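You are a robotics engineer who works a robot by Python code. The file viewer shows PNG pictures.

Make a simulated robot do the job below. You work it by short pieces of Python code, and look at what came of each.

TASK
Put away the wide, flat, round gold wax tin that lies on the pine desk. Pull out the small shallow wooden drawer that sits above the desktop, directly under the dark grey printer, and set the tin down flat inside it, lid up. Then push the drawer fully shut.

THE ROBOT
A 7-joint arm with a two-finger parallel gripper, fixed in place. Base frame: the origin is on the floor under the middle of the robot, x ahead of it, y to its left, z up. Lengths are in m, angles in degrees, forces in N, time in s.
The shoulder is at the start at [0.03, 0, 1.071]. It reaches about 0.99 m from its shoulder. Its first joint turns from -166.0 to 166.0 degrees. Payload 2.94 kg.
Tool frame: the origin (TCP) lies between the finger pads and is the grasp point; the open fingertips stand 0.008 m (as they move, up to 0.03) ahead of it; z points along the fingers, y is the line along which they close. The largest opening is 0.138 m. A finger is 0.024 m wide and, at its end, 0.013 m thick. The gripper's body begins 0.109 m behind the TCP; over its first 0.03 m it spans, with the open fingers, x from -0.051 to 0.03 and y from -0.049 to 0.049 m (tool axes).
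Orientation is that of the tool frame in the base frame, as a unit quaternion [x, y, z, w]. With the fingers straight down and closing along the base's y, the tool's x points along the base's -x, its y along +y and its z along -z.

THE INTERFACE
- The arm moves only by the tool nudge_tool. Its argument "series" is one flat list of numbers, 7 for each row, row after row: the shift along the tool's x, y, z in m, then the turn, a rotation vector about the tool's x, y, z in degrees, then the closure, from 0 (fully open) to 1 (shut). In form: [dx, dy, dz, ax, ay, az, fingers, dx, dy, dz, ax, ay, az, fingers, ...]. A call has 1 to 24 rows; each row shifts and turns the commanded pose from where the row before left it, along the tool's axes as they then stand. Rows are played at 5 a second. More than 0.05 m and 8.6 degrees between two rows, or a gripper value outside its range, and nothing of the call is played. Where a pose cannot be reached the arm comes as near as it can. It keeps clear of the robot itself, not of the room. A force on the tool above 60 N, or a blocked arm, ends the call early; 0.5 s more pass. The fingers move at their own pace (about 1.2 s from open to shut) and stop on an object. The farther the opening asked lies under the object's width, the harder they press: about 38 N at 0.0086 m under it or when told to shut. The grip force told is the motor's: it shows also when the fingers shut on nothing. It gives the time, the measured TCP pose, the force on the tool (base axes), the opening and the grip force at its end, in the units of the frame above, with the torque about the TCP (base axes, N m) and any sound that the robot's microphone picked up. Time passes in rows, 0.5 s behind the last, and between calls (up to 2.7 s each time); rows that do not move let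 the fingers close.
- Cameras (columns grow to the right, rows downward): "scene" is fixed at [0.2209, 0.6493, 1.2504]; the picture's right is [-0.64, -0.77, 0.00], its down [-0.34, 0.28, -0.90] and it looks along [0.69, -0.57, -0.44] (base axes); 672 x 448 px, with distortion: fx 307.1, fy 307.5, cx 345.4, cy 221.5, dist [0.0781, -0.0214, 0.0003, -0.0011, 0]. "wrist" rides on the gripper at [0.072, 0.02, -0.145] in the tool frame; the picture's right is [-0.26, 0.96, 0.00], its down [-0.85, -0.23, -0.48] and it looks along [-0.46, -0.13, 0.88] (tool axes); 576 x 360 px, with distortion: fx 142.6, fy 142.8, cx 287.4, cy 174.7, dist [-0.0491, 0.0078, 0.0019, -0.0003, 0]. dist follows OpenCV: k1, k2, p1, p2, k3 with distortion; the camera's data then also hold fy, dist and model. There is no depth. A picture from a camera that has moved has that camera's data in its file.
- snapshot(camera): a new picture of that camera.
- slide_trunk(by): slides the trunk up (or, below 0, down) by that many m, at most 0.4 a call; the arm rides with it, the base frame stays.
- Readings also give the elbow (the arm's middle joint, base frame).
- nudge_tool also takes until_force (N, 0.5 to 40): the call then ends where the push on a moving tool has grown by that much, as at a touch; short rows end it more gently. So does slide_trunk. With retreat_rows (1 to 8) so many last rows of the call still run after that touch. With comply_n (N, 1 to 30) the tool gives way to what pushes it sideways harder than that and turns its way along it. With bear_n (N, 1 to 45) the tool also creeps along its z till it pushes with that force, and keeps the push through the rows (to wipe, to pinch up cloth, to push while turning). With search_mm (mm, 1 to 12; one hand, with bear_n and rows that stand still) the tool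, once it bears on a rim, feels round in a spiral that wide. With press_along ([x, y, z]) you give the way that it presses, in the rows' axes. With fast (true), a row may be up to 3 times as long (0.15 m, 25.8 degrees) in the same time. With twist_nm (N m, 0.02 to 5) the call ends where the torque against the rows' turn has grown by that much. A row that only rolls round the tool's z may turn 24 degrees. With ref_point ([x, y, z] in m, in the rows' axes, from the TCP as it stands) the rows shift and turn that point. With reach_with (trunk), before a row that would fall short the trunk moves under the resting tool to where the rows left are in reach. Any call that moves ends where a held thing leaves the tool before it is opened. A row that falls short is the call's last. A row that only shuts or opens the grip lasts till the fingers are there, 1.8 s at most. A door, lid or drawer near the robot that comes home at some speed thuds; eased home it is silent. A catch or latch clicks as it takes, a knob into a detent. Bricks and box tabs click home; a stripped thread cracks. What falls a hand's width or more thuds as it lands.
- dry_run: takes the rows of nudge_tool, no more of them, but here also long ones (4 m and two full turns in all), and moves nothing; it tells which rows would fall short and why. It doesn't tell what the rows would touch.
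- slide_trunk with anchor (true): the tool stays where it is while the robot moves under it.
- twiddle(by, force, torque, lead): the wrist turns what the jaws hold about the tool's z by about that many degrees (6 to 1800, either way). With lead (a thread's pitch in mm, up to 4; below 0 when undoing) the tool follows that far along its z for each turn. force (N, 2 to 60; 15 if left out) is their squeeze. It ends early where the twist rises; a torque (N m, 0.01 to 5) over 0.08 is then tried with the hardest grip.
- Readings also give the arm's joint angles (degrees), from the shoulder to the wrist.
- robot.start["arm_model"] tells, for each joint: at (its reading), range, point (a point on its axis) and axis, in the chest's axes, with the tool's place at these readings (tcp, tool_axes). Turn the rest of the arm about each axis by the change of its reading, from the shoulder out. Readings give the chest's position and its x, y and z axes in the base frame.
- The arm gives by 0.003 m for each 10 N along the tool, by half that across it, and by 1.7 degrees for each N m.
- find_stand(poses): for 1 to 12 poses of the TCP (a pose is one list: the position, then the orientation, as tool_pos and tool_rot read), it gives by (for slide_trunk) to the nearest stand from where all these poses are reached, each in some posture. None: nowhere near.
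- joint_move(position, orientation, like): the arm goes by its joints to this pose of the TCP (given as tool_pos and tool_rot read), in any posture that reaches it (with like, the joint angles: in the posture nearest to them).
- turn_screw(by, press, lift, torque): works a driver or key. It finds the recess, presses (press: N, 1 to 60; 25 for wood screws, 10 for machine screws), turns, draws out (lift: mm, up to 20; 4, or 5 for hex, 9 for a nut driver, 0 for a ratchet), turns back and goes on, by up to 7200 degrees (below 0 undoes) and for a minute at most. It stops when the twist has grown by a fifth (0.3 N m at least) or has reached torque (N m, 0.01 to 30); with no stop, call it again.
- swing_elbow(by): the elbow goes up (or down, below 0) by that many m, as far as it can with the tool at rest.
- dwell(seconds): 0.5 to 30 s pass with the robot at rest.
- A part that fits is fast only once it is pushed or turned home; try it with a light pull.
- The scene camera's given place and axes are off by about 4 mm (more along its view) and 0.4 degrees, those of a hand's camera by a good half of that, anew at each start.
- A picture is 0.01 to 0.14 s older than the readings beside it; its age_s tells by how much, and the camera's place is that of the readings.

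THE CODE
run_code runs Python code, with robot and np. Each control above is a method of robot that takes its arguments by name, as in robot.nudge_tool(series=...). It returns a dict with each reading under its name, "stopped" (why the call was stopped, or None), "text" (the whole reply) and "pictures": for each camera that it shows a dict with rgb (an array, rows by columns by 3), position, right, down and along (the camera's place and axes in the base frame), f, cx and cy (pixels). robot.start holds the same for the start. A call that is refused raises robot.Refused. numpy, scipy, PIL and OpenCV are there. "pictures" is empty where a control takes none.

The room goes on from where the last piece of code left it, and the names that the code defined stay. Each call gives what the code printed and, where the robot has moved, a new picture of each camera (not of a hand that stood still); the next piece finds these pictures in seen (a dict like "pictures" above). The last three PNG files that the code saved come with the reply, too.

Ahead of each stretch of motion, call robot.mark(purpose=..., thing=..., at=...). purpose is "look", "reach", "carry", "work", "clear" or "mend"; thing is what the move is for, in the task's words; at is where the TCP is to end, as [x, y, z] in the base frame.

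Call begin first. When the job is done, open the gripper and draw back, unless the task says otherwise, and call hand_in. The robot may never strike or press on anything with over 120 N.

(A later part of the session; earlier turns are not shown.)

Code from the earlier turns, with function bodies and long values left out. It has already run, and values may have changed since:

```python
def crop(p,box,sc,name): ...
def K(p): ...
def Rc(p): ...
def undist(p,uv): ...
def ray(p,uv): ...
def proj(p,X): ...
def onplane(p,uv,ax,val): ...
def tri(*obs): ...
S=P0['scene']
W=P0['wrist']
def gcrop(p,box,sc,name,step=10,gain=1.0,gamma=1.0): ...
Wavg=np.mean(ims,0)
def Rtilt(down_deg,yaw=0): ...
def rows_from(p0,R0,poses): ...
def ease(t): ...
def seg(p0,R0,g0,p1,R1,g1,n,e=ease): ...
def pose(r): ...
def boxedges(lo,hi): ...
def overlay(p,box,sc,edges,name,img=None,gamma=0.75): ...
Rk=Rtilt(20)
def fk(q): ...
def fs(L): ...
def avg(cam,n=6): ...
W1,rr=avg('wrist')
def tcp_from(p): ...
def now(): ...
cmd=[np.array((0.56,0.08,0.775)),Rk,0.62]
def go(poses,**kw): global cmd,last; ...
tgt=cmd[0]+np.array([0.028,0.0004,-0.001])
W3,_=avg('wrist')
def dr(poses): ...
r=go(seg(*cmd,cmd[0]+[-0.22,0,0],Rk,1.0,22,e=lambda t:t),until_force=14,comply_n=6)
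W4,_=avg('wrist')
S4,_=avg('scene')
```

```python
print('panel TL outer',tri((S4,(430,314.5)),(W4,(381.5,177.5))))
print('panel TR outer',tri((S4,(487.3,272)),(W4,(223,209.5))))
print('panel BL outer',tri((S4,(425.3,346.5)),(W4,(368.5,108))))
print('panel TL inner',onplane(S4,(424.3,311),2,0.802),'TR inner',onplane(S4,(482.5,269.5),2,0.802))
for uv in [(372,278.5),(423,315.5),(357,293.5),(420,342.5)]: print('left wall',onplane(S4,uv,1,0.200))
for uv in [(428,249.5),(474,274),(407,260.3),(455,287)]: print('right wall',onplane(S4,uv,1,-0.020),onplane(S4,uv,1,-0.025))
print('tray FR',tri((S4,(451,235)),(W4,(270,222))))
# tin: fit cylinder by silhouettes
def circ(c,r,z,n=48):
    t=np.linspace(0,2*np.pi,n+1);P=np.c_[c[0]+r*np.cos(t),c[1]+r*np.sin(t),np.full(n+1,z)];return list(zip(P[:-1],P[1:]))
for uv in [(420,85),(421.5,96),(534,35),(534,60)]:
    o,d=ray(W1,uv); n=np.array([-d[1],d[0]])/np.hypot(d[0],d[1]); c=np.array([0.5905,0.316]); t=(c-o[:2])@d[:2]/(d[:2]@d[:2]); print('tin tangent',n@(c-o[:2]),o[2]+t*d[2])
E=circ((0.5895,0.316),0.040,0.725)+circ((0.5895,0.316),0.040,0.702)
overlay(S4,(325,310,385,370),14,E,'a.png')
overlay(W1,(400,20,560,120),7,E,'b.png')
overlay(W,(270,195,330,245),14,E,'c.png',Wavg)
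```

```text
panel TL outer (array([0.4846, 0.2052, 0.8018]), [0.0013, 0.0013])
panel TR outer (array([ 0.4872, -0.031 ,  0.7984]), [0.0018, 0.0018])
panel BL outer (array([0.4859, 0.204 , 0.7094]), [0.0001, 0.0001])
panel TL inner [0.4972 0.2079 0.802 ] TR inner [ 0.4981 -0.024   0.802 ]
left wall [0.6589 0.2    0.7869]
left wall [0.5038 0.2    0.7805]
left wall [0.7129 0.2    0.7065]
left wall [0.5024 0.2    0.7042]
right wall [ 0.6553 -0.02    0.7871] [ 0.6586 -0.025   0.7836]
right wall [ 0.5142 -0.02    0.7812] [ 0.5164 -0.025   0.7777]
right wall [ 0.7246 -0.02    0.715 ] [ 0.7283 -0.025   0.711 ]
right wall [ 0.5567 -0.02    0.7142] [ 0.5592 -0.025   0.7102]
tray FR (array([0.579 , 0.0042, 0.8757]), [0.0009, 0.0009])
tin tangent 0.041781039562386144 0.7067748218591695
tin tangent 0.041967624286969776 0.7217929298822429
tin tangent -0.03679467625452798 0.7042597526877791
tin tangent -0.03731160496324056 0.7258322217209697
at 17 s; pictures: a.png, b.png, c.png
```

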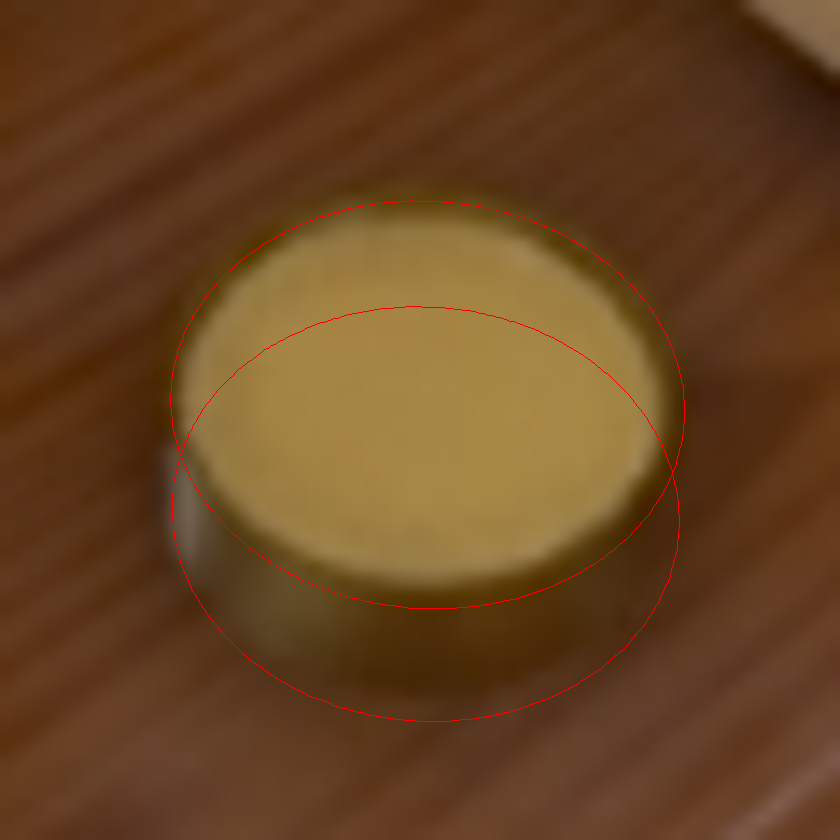

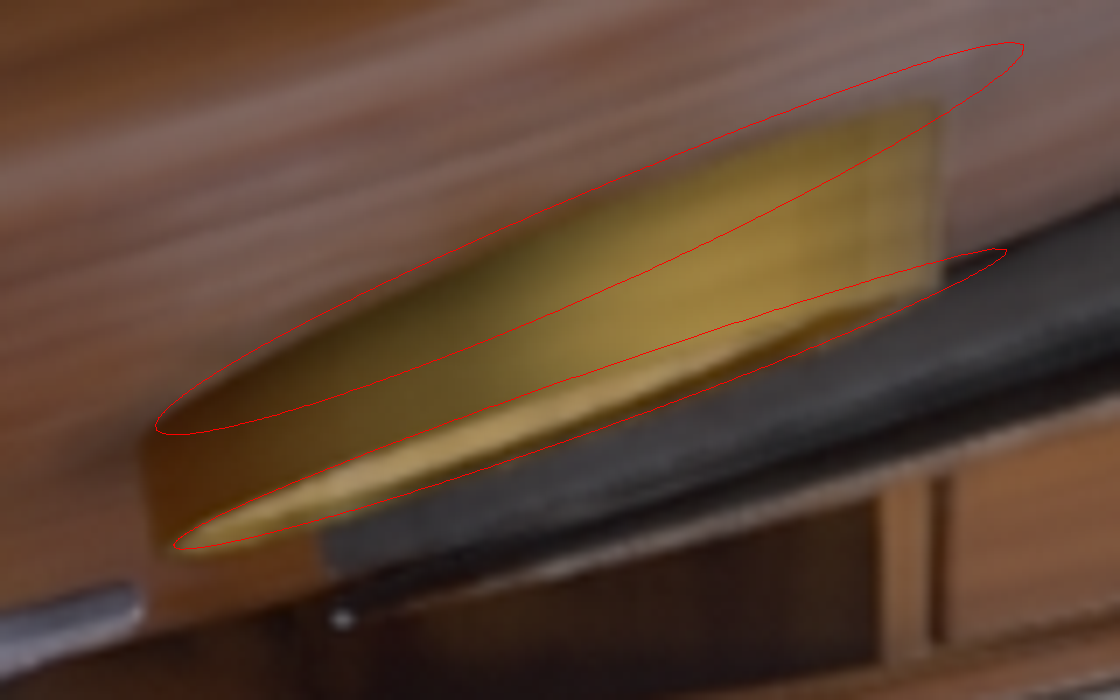

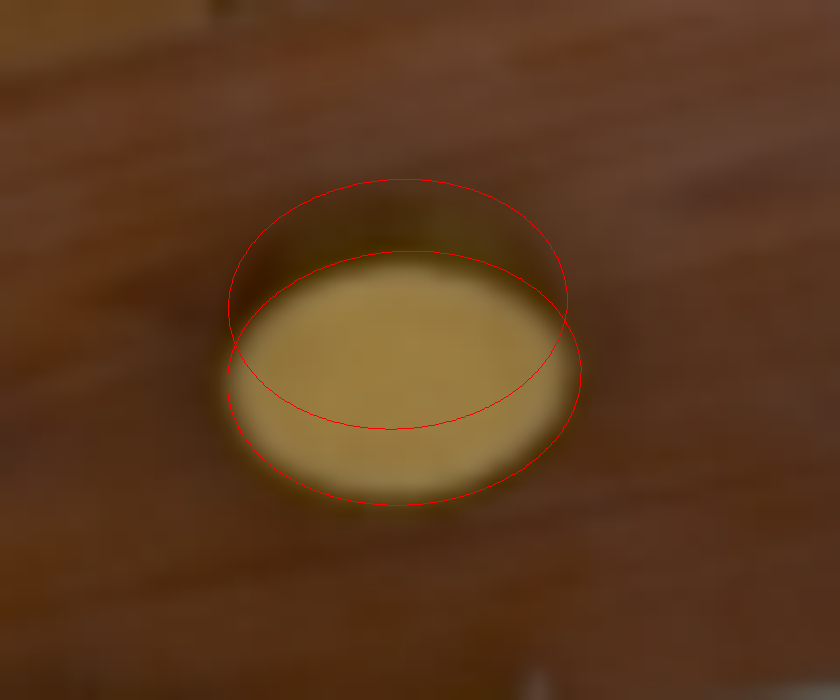

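```python
hb=onplane(S,(373,193),0,0.733);print('head',hb,onplane(S,(407,207),2,hb[2]),onplane(S,(445,193),2,hb[2]))
for nm,w,uvs in [('W1',W1,[(360,220),(420,208),(482,196),(255,242)]),('W4',W4,[(416,187),(340,203),(275,217)])]:
    print(nm,[onplane(w,uv,0,0.585) for uv in uvs])
def rectpts(x0,x1,z0,z1,n=25):
    t=np.linspace(0,1,n);return np.r_[np.c_[x0+(x1-x0)*t,0*t+z0],np.c_[x0+(x1-x0)*t,0*t+z1],np.c_[0*t+x0,z0+(z1-z0)*t],np.c_[0*t+x1,z0+(z1-z0)*t]]
G=np.r_[rectpts(-.016,.016,-.109,0),rectpts(-.012,.012,0,.023),rectpts(-.03,.03,-.165,-.109),rectpts(-.051,-.03,-.155,-.113),rectpts(.03,.095,-.172,-.135),rectpts(-.04,.04,-.23,-.165),rectpts(-.055,.055,-.32,-.23)]
def rd(P,r):
    dx=np.maximum(r[0]-P[:,0],P[:,0]-r[1]);dz=np.maximum(r[2]-P[:,1],P[:,1]-r[3])
    return np.min(np.where((dx<0)&(dz<0),np.maximum(dx,dz),np.hypot(np.maximum(dx,0),np.maximum(dz,0))))
def tcp_off(down):
    ph=np.radians(90-down); tipz=0.003+0.012*np.sin(ph); tipx=(0.016-tipz)*np.tan(ph)
    return np.array([tipx-0.023*np.sin(ph),tipz+0.023*np.cos(ph)])
def clear(down,xt,zb,extra=0,tin=True):
    M=Rtilt(down).as_matrix()[np.ix_([0,2],[0,2])]
    P=G@M.T+np.array([xt,zb])+tcp_off(down)
    if tin:P=np.r_[P,rectpts(xt-.04,xt+.04,zb,zb+.024)]
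    return min(rd(P,(0.484-extra,0.502-extra,0.70,0.803)),rd(P,(0.458-extra,0.485-extra,.741,.766))),rd(P,(0.583,0.75,0.866,1.1))
for extra in (0,0.02):
  for down in (75,70,65,60,55,50):
    out=[]
    for zb in (0.713,0.74,0.76,0.78,0.80,0.82):
        xs=np.arange(0.48,0.66,0.002);c=[min(clear(down,x,zb,extra)) for x in xs];i=int(np.argmax(c));out.append((round(xs[i],3),round(c[i],3)))
    print(extra,down,[(float(a),float(b)) for a,b in out],'pick',round(clear(down,0.592,0.703)[1],3))
```

```text
head [0.733  0.1344 0.9751] [0.6211 0.1375 0.9751] [ 0.6181 -0.0021  0.9751]
W1 [array([0.585 , 0.1579, 0.8655]), array([0.585 , 0.2372, 0.866 ]), array([0.585 , 0.3158, 0.8672]), array([0.585 , 0.005 , 0.8692])]
W4 [array([0.585 , 0.3193, 0.8686]), array([0.585 , 0.1619, 0.8679]), array([0.585 , 0.016 , 0.8697])]
0 75 [(0.554, 0.012), (0.554, 0.012), (0.554, 0.012), (0.554, 0.012), (0.554, 0.012), (0.548, 0.018)] pick -0.018
0 70 [(0.562, 0.015), (0.56, 0.018), (0.56, 0.018), (0.56, 0.018), (0.56, 0.018), (0.554, 0.021)] pick -0.007
0 65 [(0.574, 0.017), (0.568, 0.023), (0.566, 0.024), (0.566, 0.024), (0.564, 0.022), (0.556, 0.021)] pick 0.003
0 60 [(0.584, 0.018), (0.578, 0.025), (0.572, 0.03), (0.572, 0.029), (0.566, 0.024), (0.556, 0.022)] pick 0.015
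0 55 [(0.602, 0.012), (0.588, 0.027), (0.582, 0.033), (0.574, 0.032), (0.568, 0.025), (0.556, 0.022)] pick 0.026
0 50 [(0.616, 0.01), (0.598, 0.027), (0.592, 0.035), (0.576, 0.034), (0.57, 0.026), (0.556, 0.022)] pick 0.038
0.02 75 [(0.544, 0.022), (0.544, 0.022), (0.544, 0.022), (0.544, 0.022), (0.544, 0.022), (0.538, 0.023)] pick -0.018
0.02 70 [(0.552, 0.025), (0.55, 0.028), (0.55, 0.028), (0.55, 0.028), (0.55, 0.028), (0.538, 0.023)] pick -0.007
0.02 65 [(0.564, 0.025), (0.558, 0.033), (0.556, 0.034), (0.556, 0.034), (0.554, 0.031), (0.538, 0.023)] pick 0.003
0.02 60 [(0.58, 0.021), (0.568, 0.035), (0.562, 0.04), (0.56, 0.038), (0.556, 0.032), (0.538, 0.023)] pick 0.015
0.02 55 [(0.592, 0.016), (0.578, 0.036), (0.572, 0.042), (0.562, 0.04), (0.556, 0.034), (0.538, 0.023)] pick 0.026
0.02 50 [(0.596, 0.01), (0.594, 0.031), (0.582, 0.043), (0.566, 0.042), (0.558, 0.035), (0.538, 0.023)] pick 0.038
at 17 s; pictures: none, as the robot has not moved
```

```python
from scipy.interpolate import PchipInterpolator
def boxpts(lo,hi,n=9):
    g=np.array(np.meshgrid(*[np.linspace(l,h,n) for l,h in zip(lo,hi)])).reshape(3,-1).T;return g
def handpts(g):
    gap=0.138*(1-g)+0.001; tip=0.03-(0.12-np.sqrt(0.0144-(gap/2)**2)); P=[]
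    for s in (1,-1):
        P.append(boxpts((-.012,s*gap/2,tip-.03),(.012,s*(gap/2+.013),tip),5))
        P.append(boxpts((-.016,s*gap/2,tip-.075),(.016,s*(gap/2+.025),tip-.022),5))
        P.append(boxpts((-.016,s*0.015,-.109),(.016,s*(gap/2+.02),tip-.075),5))
    P+= [boxpts((-.03,-.049,-.165),(.03,.049,-.109)),boxpts((-.051,-.022,-.155),(-.03,.022,-.113),5),boxpts((.03,0,-.172),(.095,.04,-.135),5),boxpts((-.055,-.055,-.32),(.055,.055,-.2))]
    return np.vstack(P)
def obst(d):
    return dict(panel=((0.705-d,-.034,.705),(0.722-d,.206,.803)),knob=((0.679-d,.073,.741),(0.705-d,.098,.766)),wallL=((0.72-d,.19,.705),(0.72,.203,.787)),wallR=((0.72-d,-.033,.705),(0.72,-.018,.787)),tray=((.583,-.02,.866),(.75,.323,.966)),head=((.617,-.01,.966),(.75,.14,1.11)),desk=((.51,-.14,.67),(1.1,1.07,.703)),shelf=((.69,-.07,.803),(1.1,.337,.821)),laptop=((.52,.465,.70),(.8,.85,.73)))
def bd(P,lo,hi):
    D=np.maximum(np.array(lo)-P,P-np.array(hi));return float(np.min(np.where((D<0).all(1),D.max(1),np.linalg.norm(np.maximum(D,0),axis=1))))
def check(poses,d=0.22,extra=None,more={},g=None):
    O={**obst(d),**more};prev=(cmd[0],cmd[1])
    for p,R,gg in poses:
        H=handpts(gg if g is None else g)
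        if extra is not None:H=np.vstack([H,extra])
        P=R.apply(H)+p; c={k:bd(P,*v) for k,v in O.items()}; ks=sorted(c,key=c.get)[:2]
        w=np.array(p)+R.apply([0,0,-.272])
        print(np.array(p),'g%.2f'%gg,[(k,round(c[k],3)) for k in ks],'wd %.3f'%np.linalg.norm(w-[.03,0,1.0705]),'step %.3f %.1f'%(np.linalg.norm(p-prev[0]),np.degrees((prev[1].inv()*R).magnitude())));prev=(np.array(p),R)
def spline(wps):
    # wps: (row index, x,y,z,down,yaw,g)
    A=np.array(wps,float);A=np.vstack([A[0]-np.r_[1,np.zeros(6)],A,A[-1]+np.r_[1,np.zeros(6)]]);f=PchipInterpolator(A[:,0],A[:,1:])
    return [(v[:3],Rtilt(v[3],v[4]),float(np.clip(v[5],0,1))) for v in f(np.arange(1,int(wps[-1][0])+1))]
print(cmd[0],cmd[1].as_matrix())
path=spline([(0,*cmd[0],20,0,.66),(4,.436,.087,.788,15,-4,.66),(7,.434,.125,.822,18,-11,.66),(13,.475,.275,.83,45,-7,.35),(19,.549,.3145,.793,60,0,.2)])
check(path,more=dict(tin=((.552,.275,.703),(.632,.354,.726))));dr(path)
```

```text
[0.4491 0.0858 0.7595] [[-0.3431  0.0024  0.9393]
 [-0.0016  1.     -0.0032]
 [-0.9393 -0.0026 -0.3431]]
[0.4473 0.0859 0.7623] g0.66 [('panel', 0.008), ('knob', 0.011)] wd 0.285 step 0.003 0.9
[0.4431 0.0861 0.7693] g0.66 [('panel', 0.011), ('knob', 0.011)] wd 0.283 step 0.008 2.0
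[0.4387 0.0865 0.7786] g0.66 [('knob', 0.011), ('panel', 0.015)] wd 0.281 step 0.010 2.1
[0.436 0.087 0.788] g0.66 [('knob', 0.012), ('panel', 0.017)] wd 0.277 step 0.010 1.6
[0.435  0.0935 0.8002] g0.66 [('panel', 0.016), ('knob', 0.017)] wd 0.274 step 0.014 2.5
[0.4343 0.1081 0.814 ] g0.66 [('panel', 0.019), ('knob', 0.029)] wd 0.277 step 0.020 3.2
[0.434 0.125 0.822] g0.66 [('panel', 0.021), ('knob', 0.037)] wd 0.283 step 0.019 2.1
[0.4358 0.1459 0.8244] g0.64 [('panel', 0.02), ('knob', 0.039)] wd 0.290 step 0.021 2.6
[0.4407 0.1737 0.8264] g0.59 [('panel', 0.018), ('wallL', 0.038)] wd 0.304 step 0.028 4.3
[0.4479 0.2044 0.828 ] g0.53 [('panel', 0.024), ('wallL', 0.047)] wd 0.324 step 0.032 5.4
[0.4566 0.2341 0.8291] g0.46 [('panel', 0.019), ('wallL', 0.041)] wd 0.349 step 0.031 5.7
[0.4659 0.2589 0.8298] g0.40 [('panel', 0.015), ('wallL', 0.037)] wd 0.375 step 0.027 5.2
[0.475 0.275 0.83 ] g0.35 [('panel', 0.014), ('wallL', 0.035)] wd 0.395 step 0.019 4.1
[0.4866 0.2852 0.8273] g0.32 [('panel', 0.018), ('wallL', 0.031)] wd 0.413 step 0.016 3.5
[0.502  0.2945 0.8204] g0.28 [('panel', 0.018), ('wallL', 0.03)] wd 0.434 step 0.019 3.7
[0.5186 0.3026 0.8115] g0.25 [('panel', 0.02), ('wallL', 0.03)] wd 0.456 step 0.020 3.5
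[0.5337 0.3089 0.8026] g0.22 [('panel', 0.026), ('wallL', 0.029)] wd 0.477 step 0.019 3.0
[0.5447 0.313  0.7957] g0.21 [('wallL', 0.03), ('panel', 0.032)] wd 0.492 step 0.014 2.1
[0.549  0.3145 0.793 ] g0.20 [('wallL', 0.031), ('panel', 0.034)] wd 0.497 step 0.005 0.8
every row is in reach
at 17 s; pictures: scene, wrist
```

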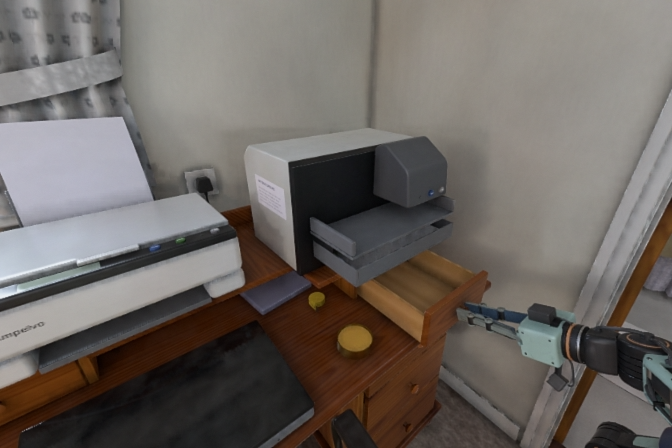

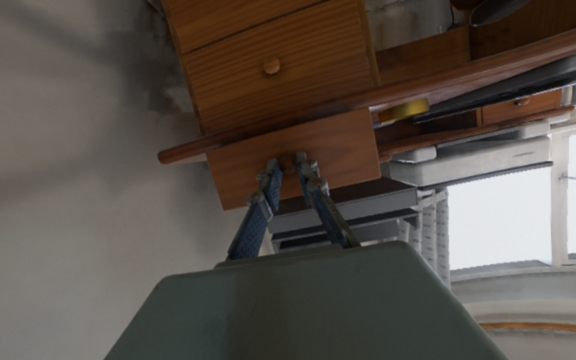

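```python
path=spline([(0,*cmd[0],20,0,.66),(4,.436,.087,.788,15,-4,.66),(7,.434,.127,.825,18,-11,.66),(13,.475,.28,.842,45,-7,.4),(19,.555,.3145,.783,60,0,.2)])
t=dr(path)
if 'every row' in t['text']:
    robot.mark(purpose='clear',thing='knob of the small shallow wooden drawer',at=[float(v) for v in cmd[0]])
    r=go([(cmd[0],cmd[1],0.66)])
    robot.mark(purpose='reach',thing='gold wax tin',at=[0.584,0.3145,0.734])
    r=go(path)
    W5,_=avg('wrist');S5,_=avg('scene');print(tcp_from(W5)[0],tcp_from(W5)[1].as_matrix())
    E=circ((0.592,0.3145),0.0395,0.725)+circ((0.592,0.3145),0.0395,0.703)
    overlay(W5,(190,110,400,250),6,E,'a.png')
    gcrop(W5,(240,120,340,210),10,'b.png',gamma=0.7)
```

```text
every row is in reach
time_s: 18.0
tool_pos: [0.4485, 0.0862, 0.76]
tool_rot: [0.0, 0.82, -0.001, 0.572]
ft_force: [-0.4, 0.5, 1.2]
mean force: [0.16, -0.93, -0.07]
torque: [0.02, 0.03, 0.02]
finger_gap: 0.0467
grasp_force: 0.0
joint angles: [-96.2, 97.8, -39.8, 144.0, 36.1, -56.2, 79.1]
elbow: [0.0149, 0.3543, 0.9955]
joints allow a turn about the tool's z of: [260.0, 0.0]
trunk travel left (down, up): [-0.291, 0.163]
chest position: [0.0009, -0.0006, 1.0703]
chest axes: [[1.0, 0.0, 0.0], [0.0, 1.0, 0.0], [0.0, 0.0, 1.0]]
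time_s: 22.7
tool_pos: [0.5537, 0.3124, 0.7847]
tool_rot: [0.003, 0.966, 0.0, 0.258]
ft_force: [-0.5, 0.0, 0.2]
torque: [0.02, 0.0, 0.0]
finger_gap: 0.1089
grasp_force: 0.1
joint angles: [-66.1, 53.0, -36.6, 101.6, 34.8, 11.9, 15.0]
elbow: [0.1715, 0.2706, 1.2681]
joints allow a turn about the tool's z of: [190.0, -280.0]
trunk travel left (down, up): [-0.291, 0.163]
chest position: [0.001, -0.0007, 1.0707]
chest axes: [[1.0, 0.0, 0.0], [0.0, 1.0, 0.0002], [0.0, -0.0002, 1.0]]
[0.5543 0.3129 0.7817] [[-0.867   0.0056  0.4983]
 [ 0.0052  1.     -0.0021]
 [-0.4983  0.0008 -0.867 ]]
at 23 s; pictures: scene, wrist, a.png, b.png
```

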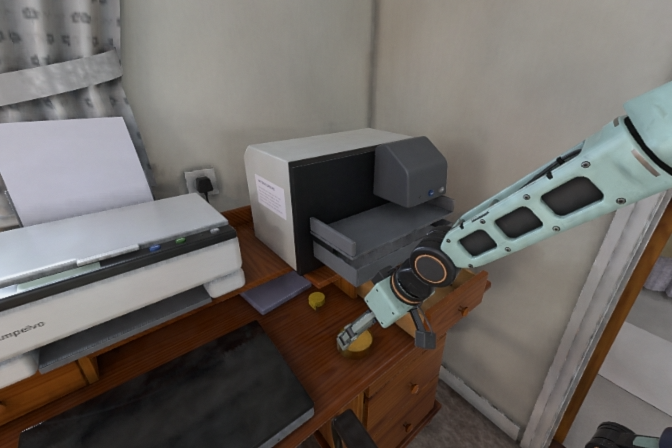

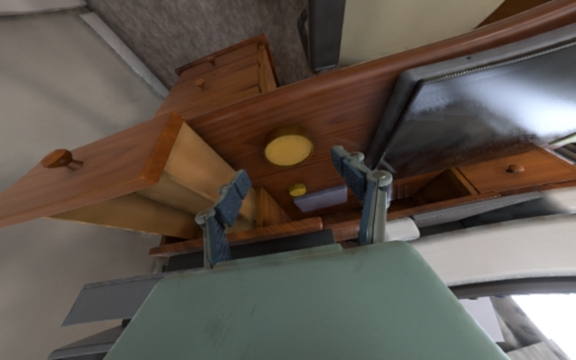

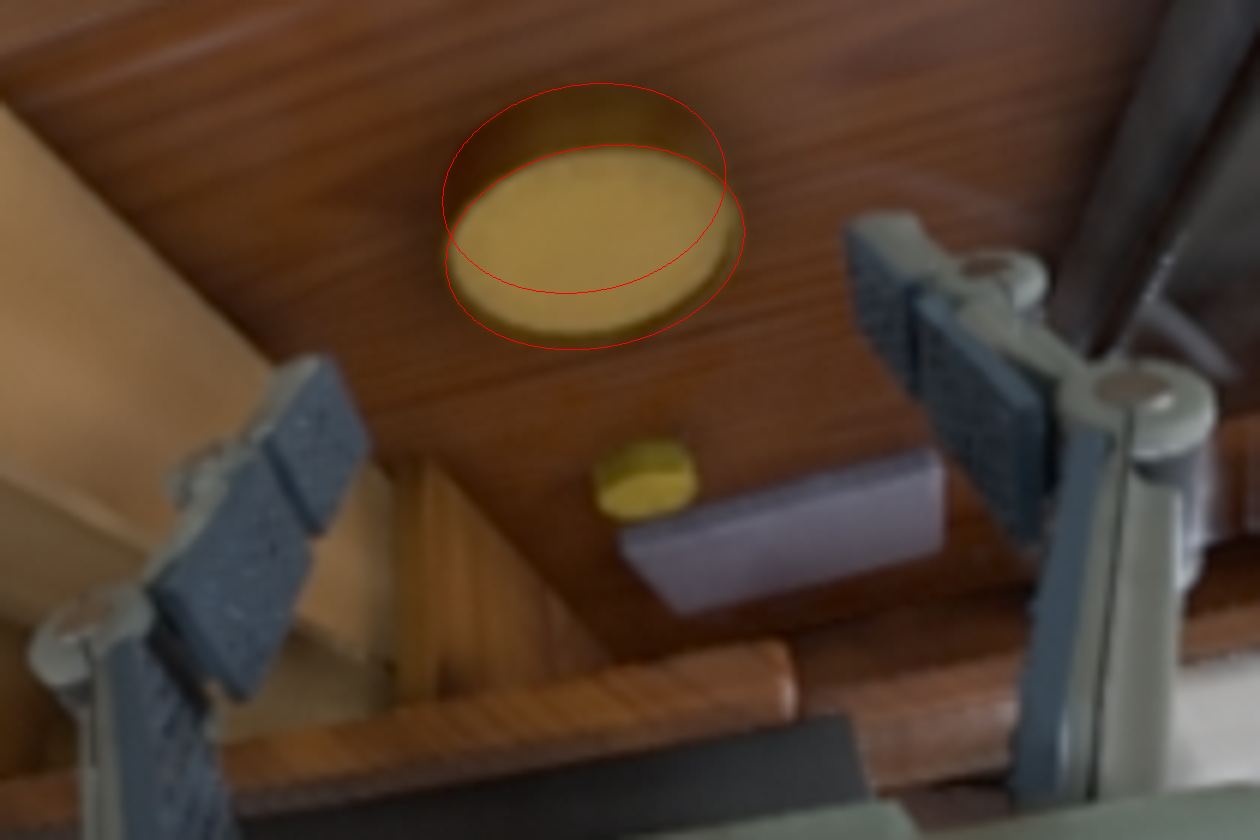

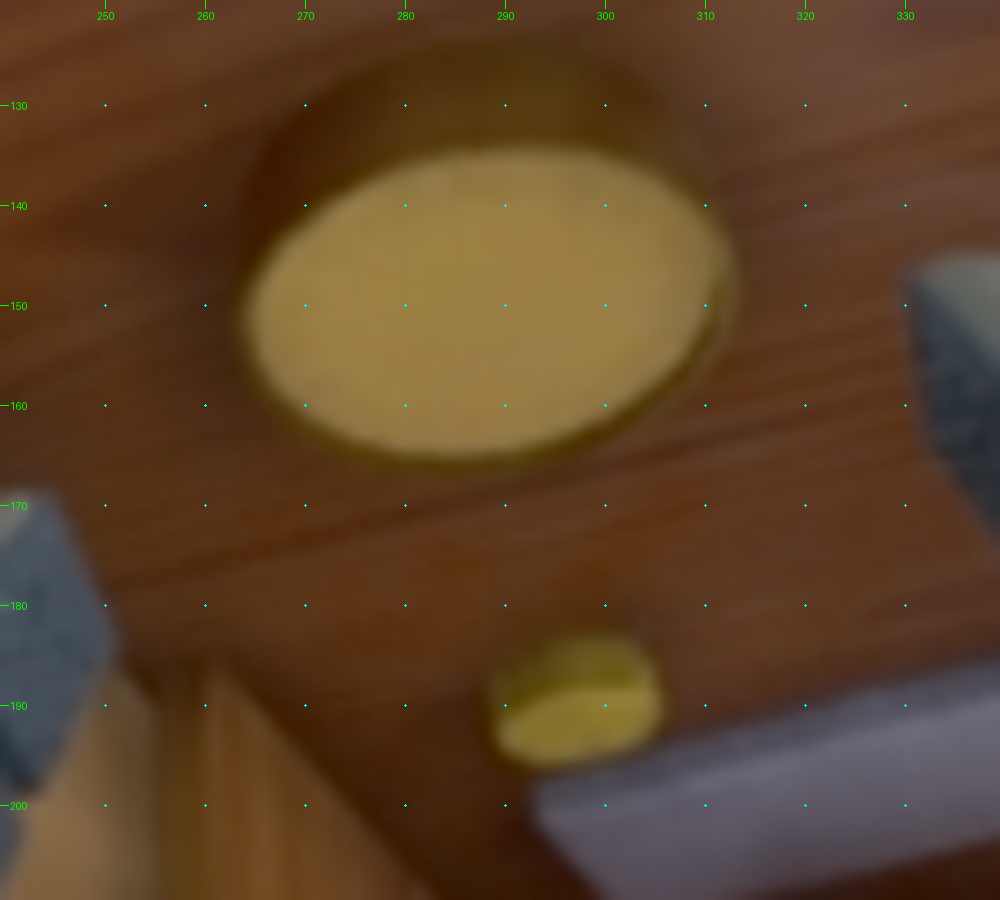

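```python
Rg=Rtilt(60)
gp=np.array([0.5835,0.3155,0.7335])
path=seg(*cmd,gp,Rg,0.25,5)
check(path)
r=go(path,until_force=6)
W6,_=avg('wrist');S6,_=avg('scene');print(tcp_from(W6)[0])
if not r['stopped']:
    r=go([(cmd[0],cmd[1],0.51),(cmd[0],cmd[1],0.51)])
W7,_=avg('wrist');S7,_=avg('scene');print(tcp_from(W7)[0])
E=circ((0.591,0.314),0.0395,0.725)+circ((0.591,0.314),0.0395,0.703)
overlay(W7,(210,110,380,250),7,E,'a.png')
gcrop(S7,(300,250,440,380),8,'b.png',gamma=0.7)
```

```text
[0.558  0.3146 0.7779] g0.21 [('wallL', 0.031), ('panel', 0.035)] wd 0.506 step 0.006 0.0
[0.565  0.3149 0.7656] g0.22 [('tray', 0.03), ('wallL', 0.032)] wd 0.513 step 0.014 0.0
[0.5735 0.3151 0.7509] g0.23 [('tray', 0.022), ('desk', 0.027)] wd 0.522 step 0.017 0.0
[0.5805 0.3154 0.7386] g0.24 [('desk', 0.014), ('tray', 0.015)] wd 0.530 step 0.014 0.0
[0.5835 0.3155 0.7335] g0.25 [('desk', 0.009), ('tray', 0.015)] wd 0.533 step 0.006 0.0
time_s: 25.6
tool_pos: [0.5845, 0.3162, 0.7351]
tool_rot: [0.0, 0.966, 0.001, 0.258]
ft_force: [-0.3, 0.1, 0.3]
torque: [-0.02, 0.01, 0.0]
finger_gap: 0.1027
grasp_force: 0.0
joint angles: [-59.7, 60.1, -31.9, 94.3, 35.2, 9.8, 14.0]
elbow: [0.2117, 0.2731, 1.2251]
joints allow a turn about the tool's z of: [190.0, -280.0]
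trunk travel left (down, up): [-0.291, 0.163]
chest position: [0.0009, -0.0006, 1.0707]
chest axes: [[1.0, 0.0, 0.0], [0.0, 1.0, 0.0], [0.0, 0.0, 1.0]]
[0.5851 0.3137 0.733 ]
time_s: 26.8
tool_pos: [0.5844, 0.3161, 0.7352]
tool_rot: [0.0, 0.966, 0.0, 0.258]
ft_force: [0.1, 0.1, 0.2]
mean force: [-0.08, -0.04, 0.31]
torque: [-0.02, 0.04, -0.01]
finger_gap: 0.0793
grasp_force: 37.8
joint angles: [-59.8, 60.1, -31.9, 94.3, 35.2, 9.9, 14.0]
elbow: [0.2117, 0.2731, 1.2251]
joints allow a turn about the tool's z of: [190.0, -280.0]
trunk travel left (down, up): [-0.291, 0.163]
chest position: [0.0009, -0.0006, 1.0707]
chest axes: [[1.0, 0.0, 0.0001], [0.0, 1.0, 0.0], [-0.0001, 0.0, 1.0]]
[0.585  0.3136 0.7333]
at 27 s; pictures: scene, wrist, a.png, b.png
```

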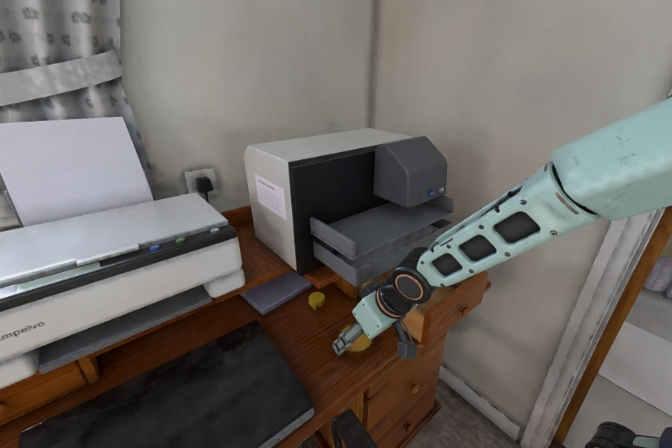

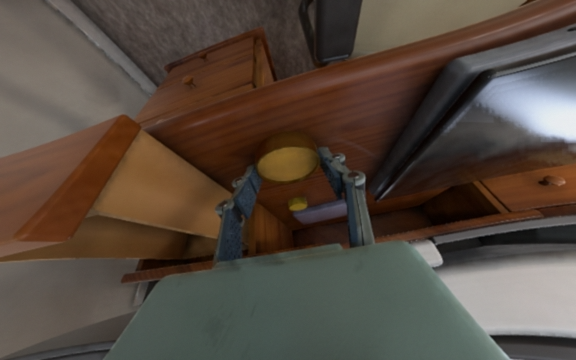

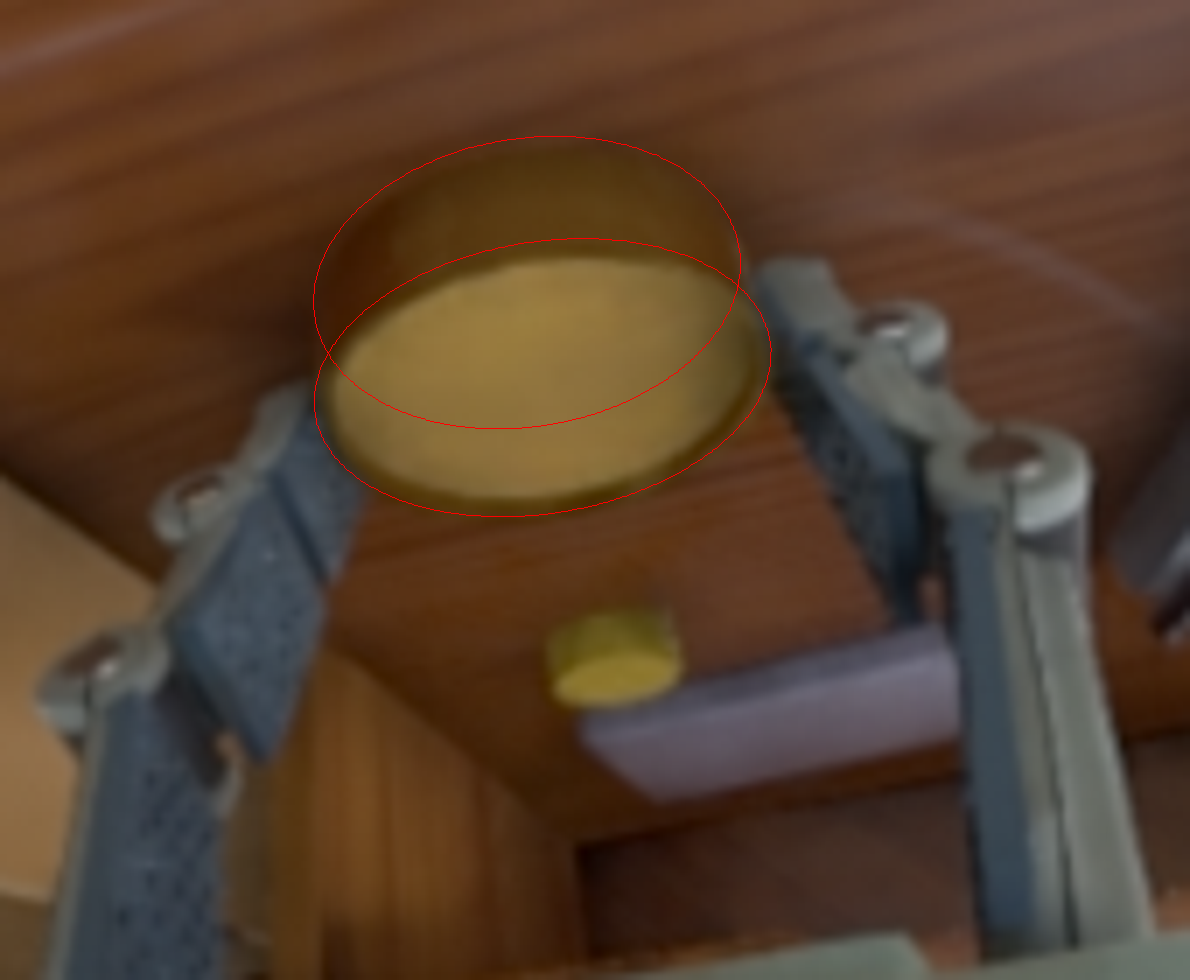

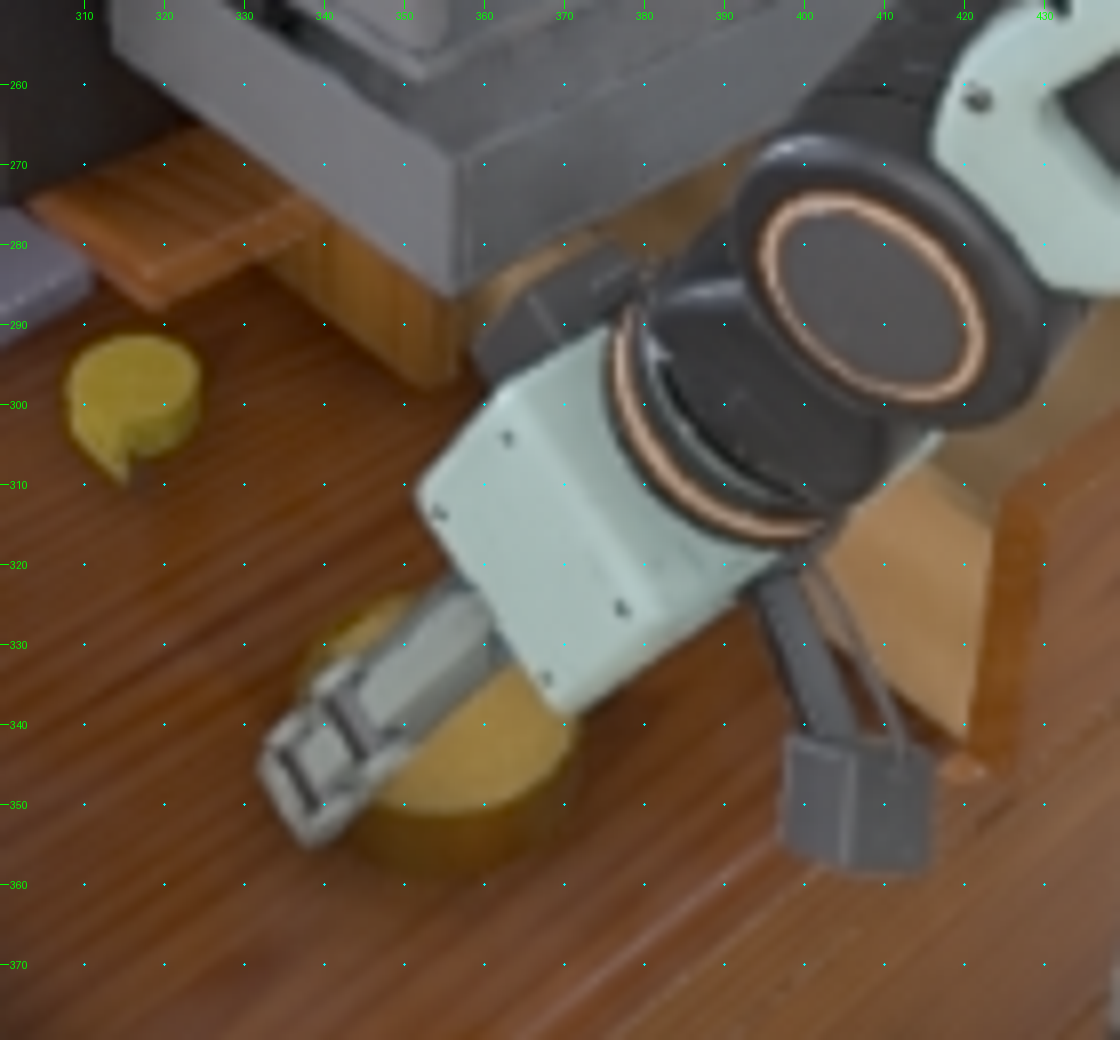

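```python
t=np.linspace(0,2*np.pi,32,endpoint=False)
tinT=np.vstack([Rg.inv().apply(np.c_[0.0075+.04*np.cos(t),.04*np.sin(t),0*t+z]) for z in (-0.031,-0.007)])
path=spline([(0,*cmd[0],60,0,.51),(3,.569,.3155,.785,60,0,.51),(6,.553,.29,.838,60,0,.51),(9,.551,.21,.848,60,0,.51),(13,.552,.105,.84,60,0,.51),(16,.560,.086,.805,60,0,.51),(19,.570,.086,.768,60,0,.51)])
check(path,extra=tinT,g=0.425);dr(path)
```

```text
[0.5809 0.3155 0.743 ] g0.51 [('desk', 0.009), ('tray', 0.014)] wd 0.529 step 0.010 0.0
[0.575  0.3155 0.7639] g0.51 [('tray', 0.02), ('desk', 0.03)] wd 0.521 step 0.022 0.0
[0.569  0.3155 0.785 ] g0.51 [('tray', 0.026), ('wallL', 0.047)] wd 0.514 step 0.022 0.0
[0.5629 0.3118 0.8052] g0.51 [('tray', 0.032), ('wallL', 0.045)] wd 0.506 step 0.021 0.0
[0.5565 0.3023 0.8256] g0.51 [('tray', 0.027), ('wallL', 0.045)] wd 0.494 step 0.023 0.0
[0.553 0.29  0.838] g0.51 [('tray', 0.024), ('wallL', 0.042)] wd 0.484 step 0.018 0.0
[0.552  0.2694 0.8431] g0.51 [('tray', 0.023), ('wallL', 0.033)] wd 0.471 step 0.021 0.0
[0.5513 0.2396 0.8467] g0.51 [('tray', 0.021), ('wallL', 0.029)] wd 0.454 step 0.030 0.0
[0.551 0.21  0.848] g0.51 [('tray', 0.021), ('panel', 0.022)] wd 0.439 step 0.030 0.0
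[0.5511 0.1806 0.8474] g0.51 [('tray', 0.021), ('panel', 0.021)] wd 0.425 step 0.029 0.0
[0.5513 0.1492 0.8458] g0.51 [('panel', 0.02), ('tray', 0.022)] wd 0.413 step 0.031 0.0
[0.5516 0.122  0.8432] g0.51 [('panel', 0.019), ('tray', 0.023)] wd 0.405 step 0.027 0.0
[0.552 0.105 0.84 ] g0.51 [('panel', 0.019), ('tray', 0.024)] wd 0.400 step 0.017 0.0
[0.5536 0.0957 0.832 ] g0.51 [('panel', 0.019), ('tray', 0.027)] wd 0.399 step 0.012 0.0
[0.5567 0.0887 0.8186] g0.51 [('panel', 0.022), ('tray', 0.031)] wd 0.401 step 0.015 0.0
[0.56  0.086 0.805] g0.51 [('panel', 0.026), ('tray', 0.035)] wd 0.404 step 0.014 0.0
[0.5639 0.086  0.7901] g0.51 [('panel', 0.029), ('tray', 0.031)] wd 0.410 step 0.015 0.0
[0.5681 0.086  0.7749] g0.51 [('tray', 0.027), ('panel', 0.028)] wd 0.416 step 0.016 0.0
[0.57  0.086 0.768] g0.51 [('tray', 0.025), ('panel', 0.025)] wd 0.418 step 0.007 0.0
every row is in reach
at 27 s; pictures: scene, wrist
```

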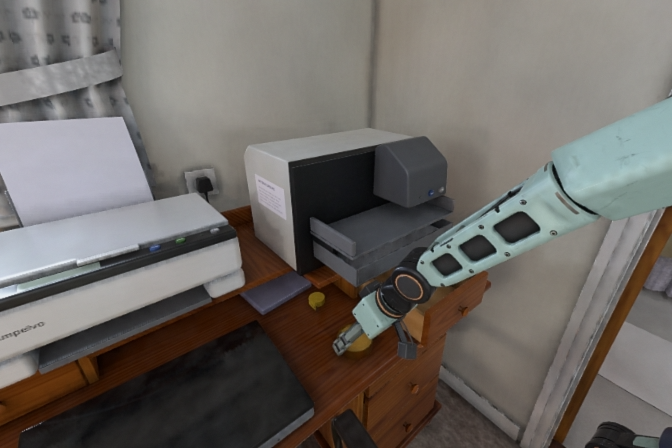

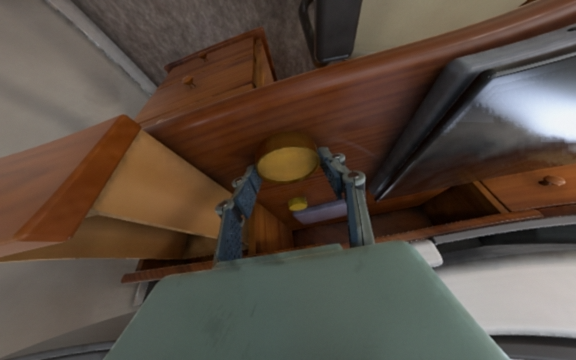

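```python
path=spline([(0,*cmd[0],60,0,.51),(4,.568,.3155,.785,60,0,.51),(7,.553,.293,.838,60,0,.51),(11,.551,.21,.848,60,0,.51),(16,.552,.105,.84,60,0,.51),(19,.560,.086,.805,60,0,.51),(23,.571,.086,.766,60,0,.51)])
robot.mark(purpose='carry',thing='gold wax tin',at=[0.576,0.086,0.744])
r=go(path)
W8,_=avg('wrist');S8,_=avg('scene');a,b=tcp_from(W8);print(a)
a7,_=tcp_from(W7);c=a+np.array([0.591,0.314,0.703])-a7
E=circ(c,0.0395,c[2]+0.022)+circ(c,0.0395,c[2])
overlay(W8,(210,110,380,250),7,E,'a.png')
gcrop(S8,(370,190,530,350),7,'b.png',gamma=0.7)
```

```text
time_s: 31.9
tool_pos: [0.5724, 0.0857, 0.7662]
tool_rot: [0.004, 0.966, 0.0, 0.257]
ft_force: [-0.4, -0.9, -1.1]
torque: [0.0, -0.01, -0.05]
finger_gap: 0.0793
grasp_force: 38.0
joint angles: [-17.0, 41.4, -5.7, 118.8, 18.7, -9.8, -5.2]
elbow: [0.2853, 0.0714, 1.3187]
joints allow a turn about the tool's z of: [290.0, -310.0]
trunk travel left (down, up): [-0.291, 0.163]
chest position: [0.0009, -0.0006, 1.0707]
chest axes: [[1.0, 0.0, 0.0], [0.0, 1.0, 0.0], [0.0, 0.0, 1.0]]
[0.5715 0.0868 0.7643]
at 32 s; pictures: scene, wrist, a.png, b.png
```

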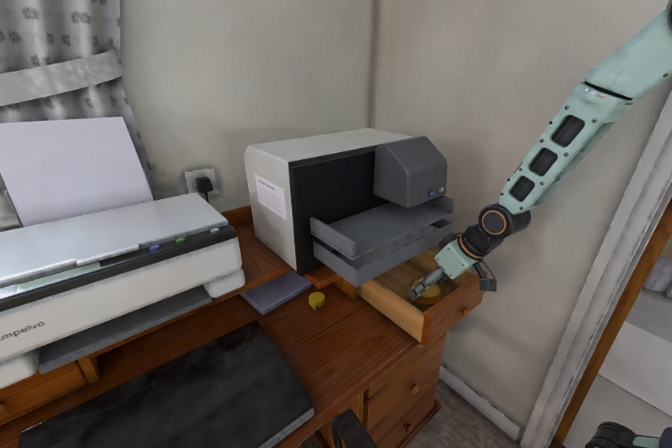

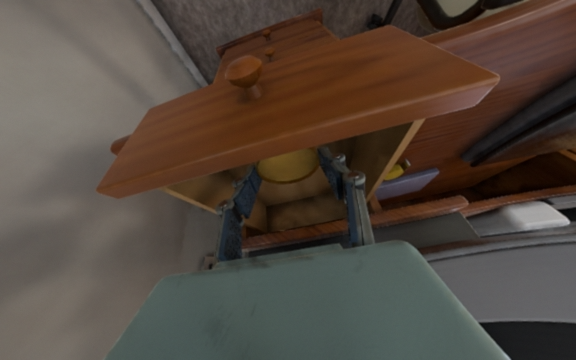

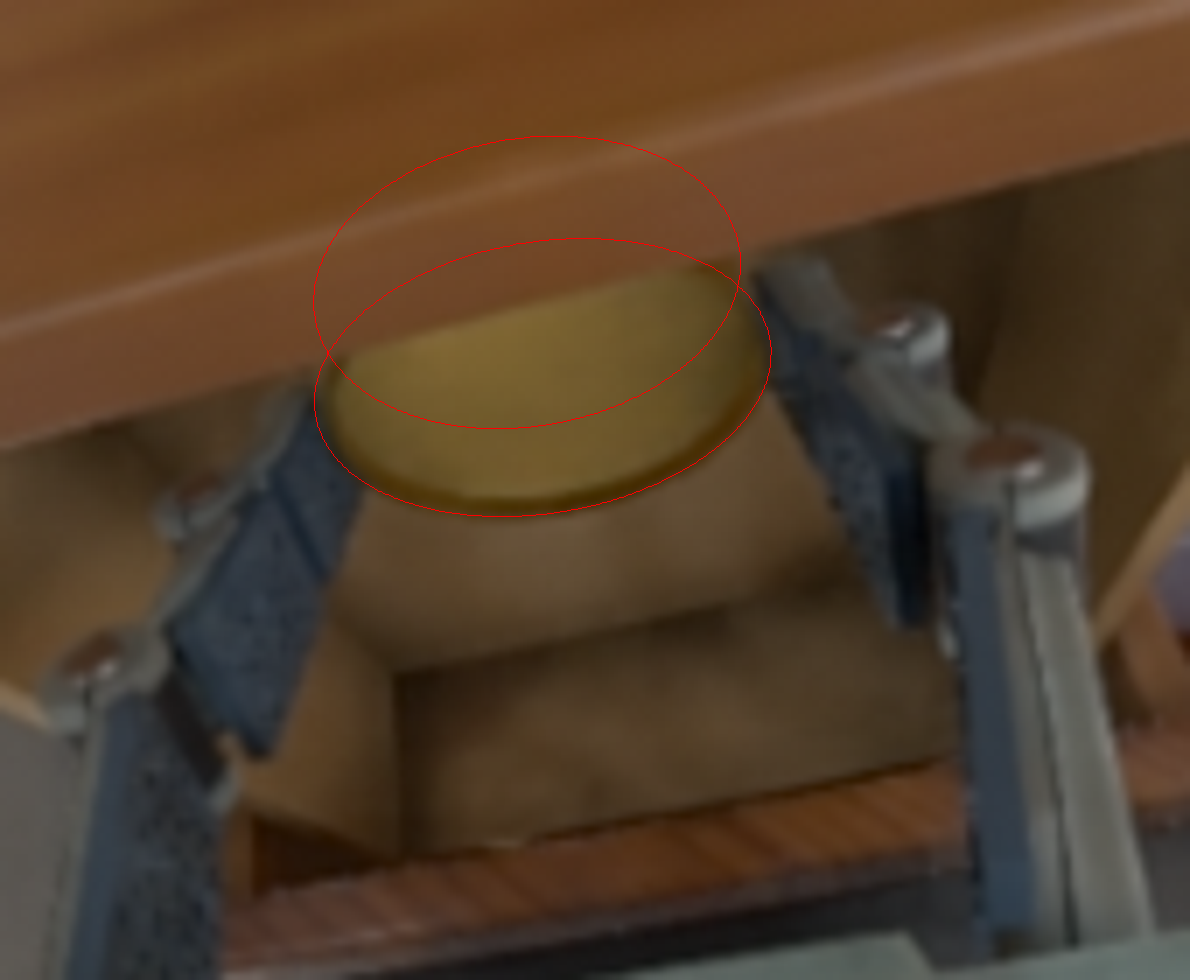

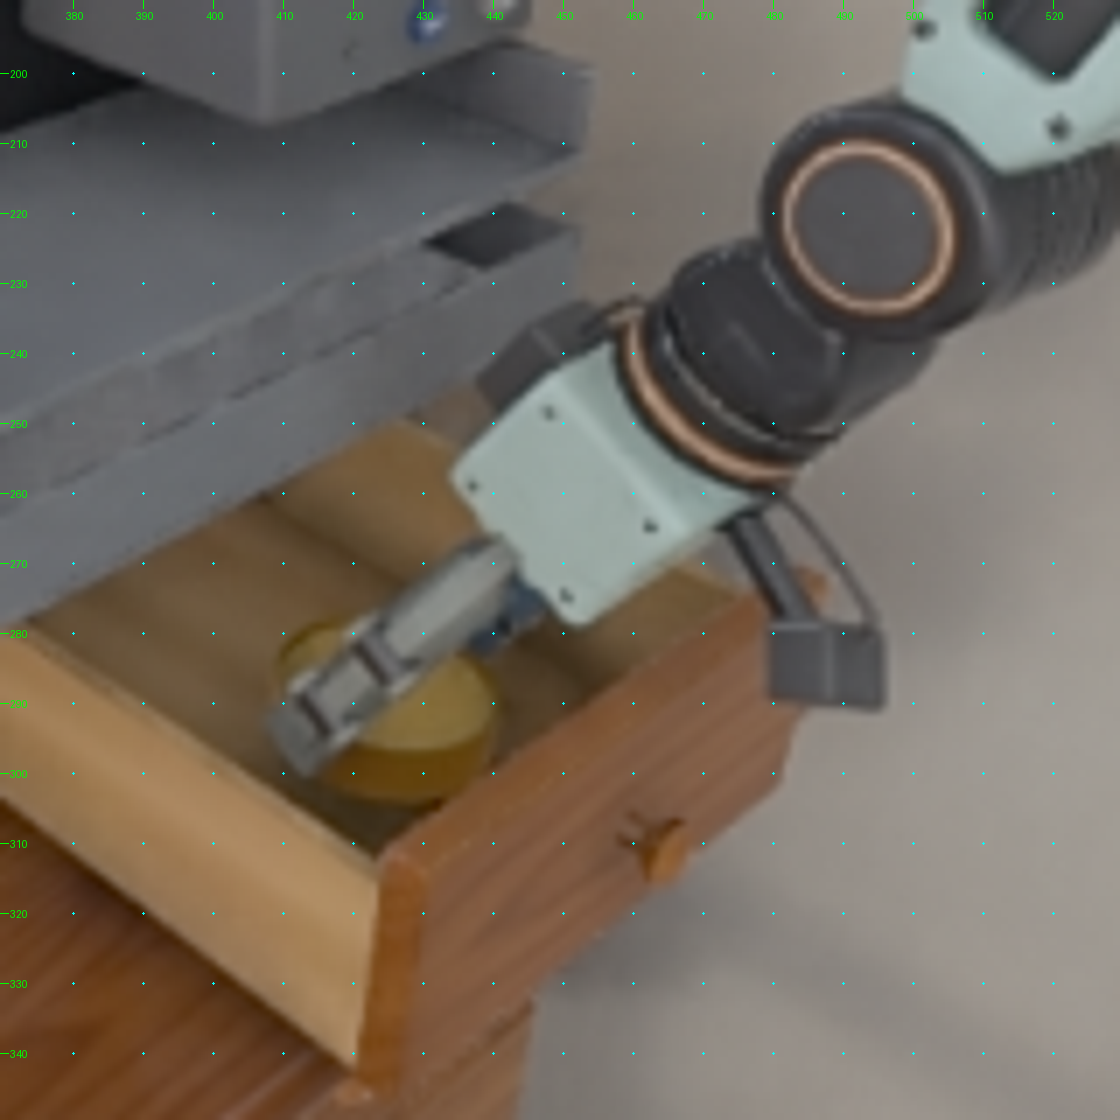

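```python
path=[(np.array(p),Rg,.51) for p in [(.5725,.086,.7615),(.574,.086,.757),(.575,.086,.753),(.5755,.086,.750)]+[(.5755,.086,z) for z in np.arange(.748,.7335,-.002)]]
check(path[-1:],g=.425)
r=go(path,until_force=3)
W9,_=avg('wrist');S9,_=avg('scene');a,b=tcp_from(W9);print(a)
gcrop(S9,(370,190,530,350),7,'b.png',gamma=0.7)
```

```text
[0.5755 0.086  0.734 ] g0.51 [('desk', 0.005), ('panel', 0.01)] wd 0.430 step 0.032 0.0
time_s: 34.2
tool_pos: [0.5758, 0.0863, 0.7458]
tool_rot: [0.003, 0.966, -0.001, 0.258]
ft_force: [0.5, 0.2, 0.3]
torque: [-0.05, 0.0, 0.0]
finger_gap: 0.0793
grasp_force: 38.3
joint angles: [-15.8, 44.9, -4.5, 117.2, 18.1, -11.8, -4.9]
elbow: [0.3006, 0.0722, 1.303]
joints allow a turn about the tool's z of: [290.0, -310.0]
trunk travel left (down, up): [-0.291, 0.162]
chest position: [0.0009, -0.0006, 1.0706]
chest axes: [[1.0, 0.0, 0.0], [0.0, 1.0, 0.0], [0.0, 0.0, 1.0]]
stopped in row 9: the force on the tool changed by as much as was asked; the commanded pose now lies on the row's line, as far along as the tool got
[0.5774 0.086  0.7442]
at 34 s; pictures: scene, wrist, b.png
```

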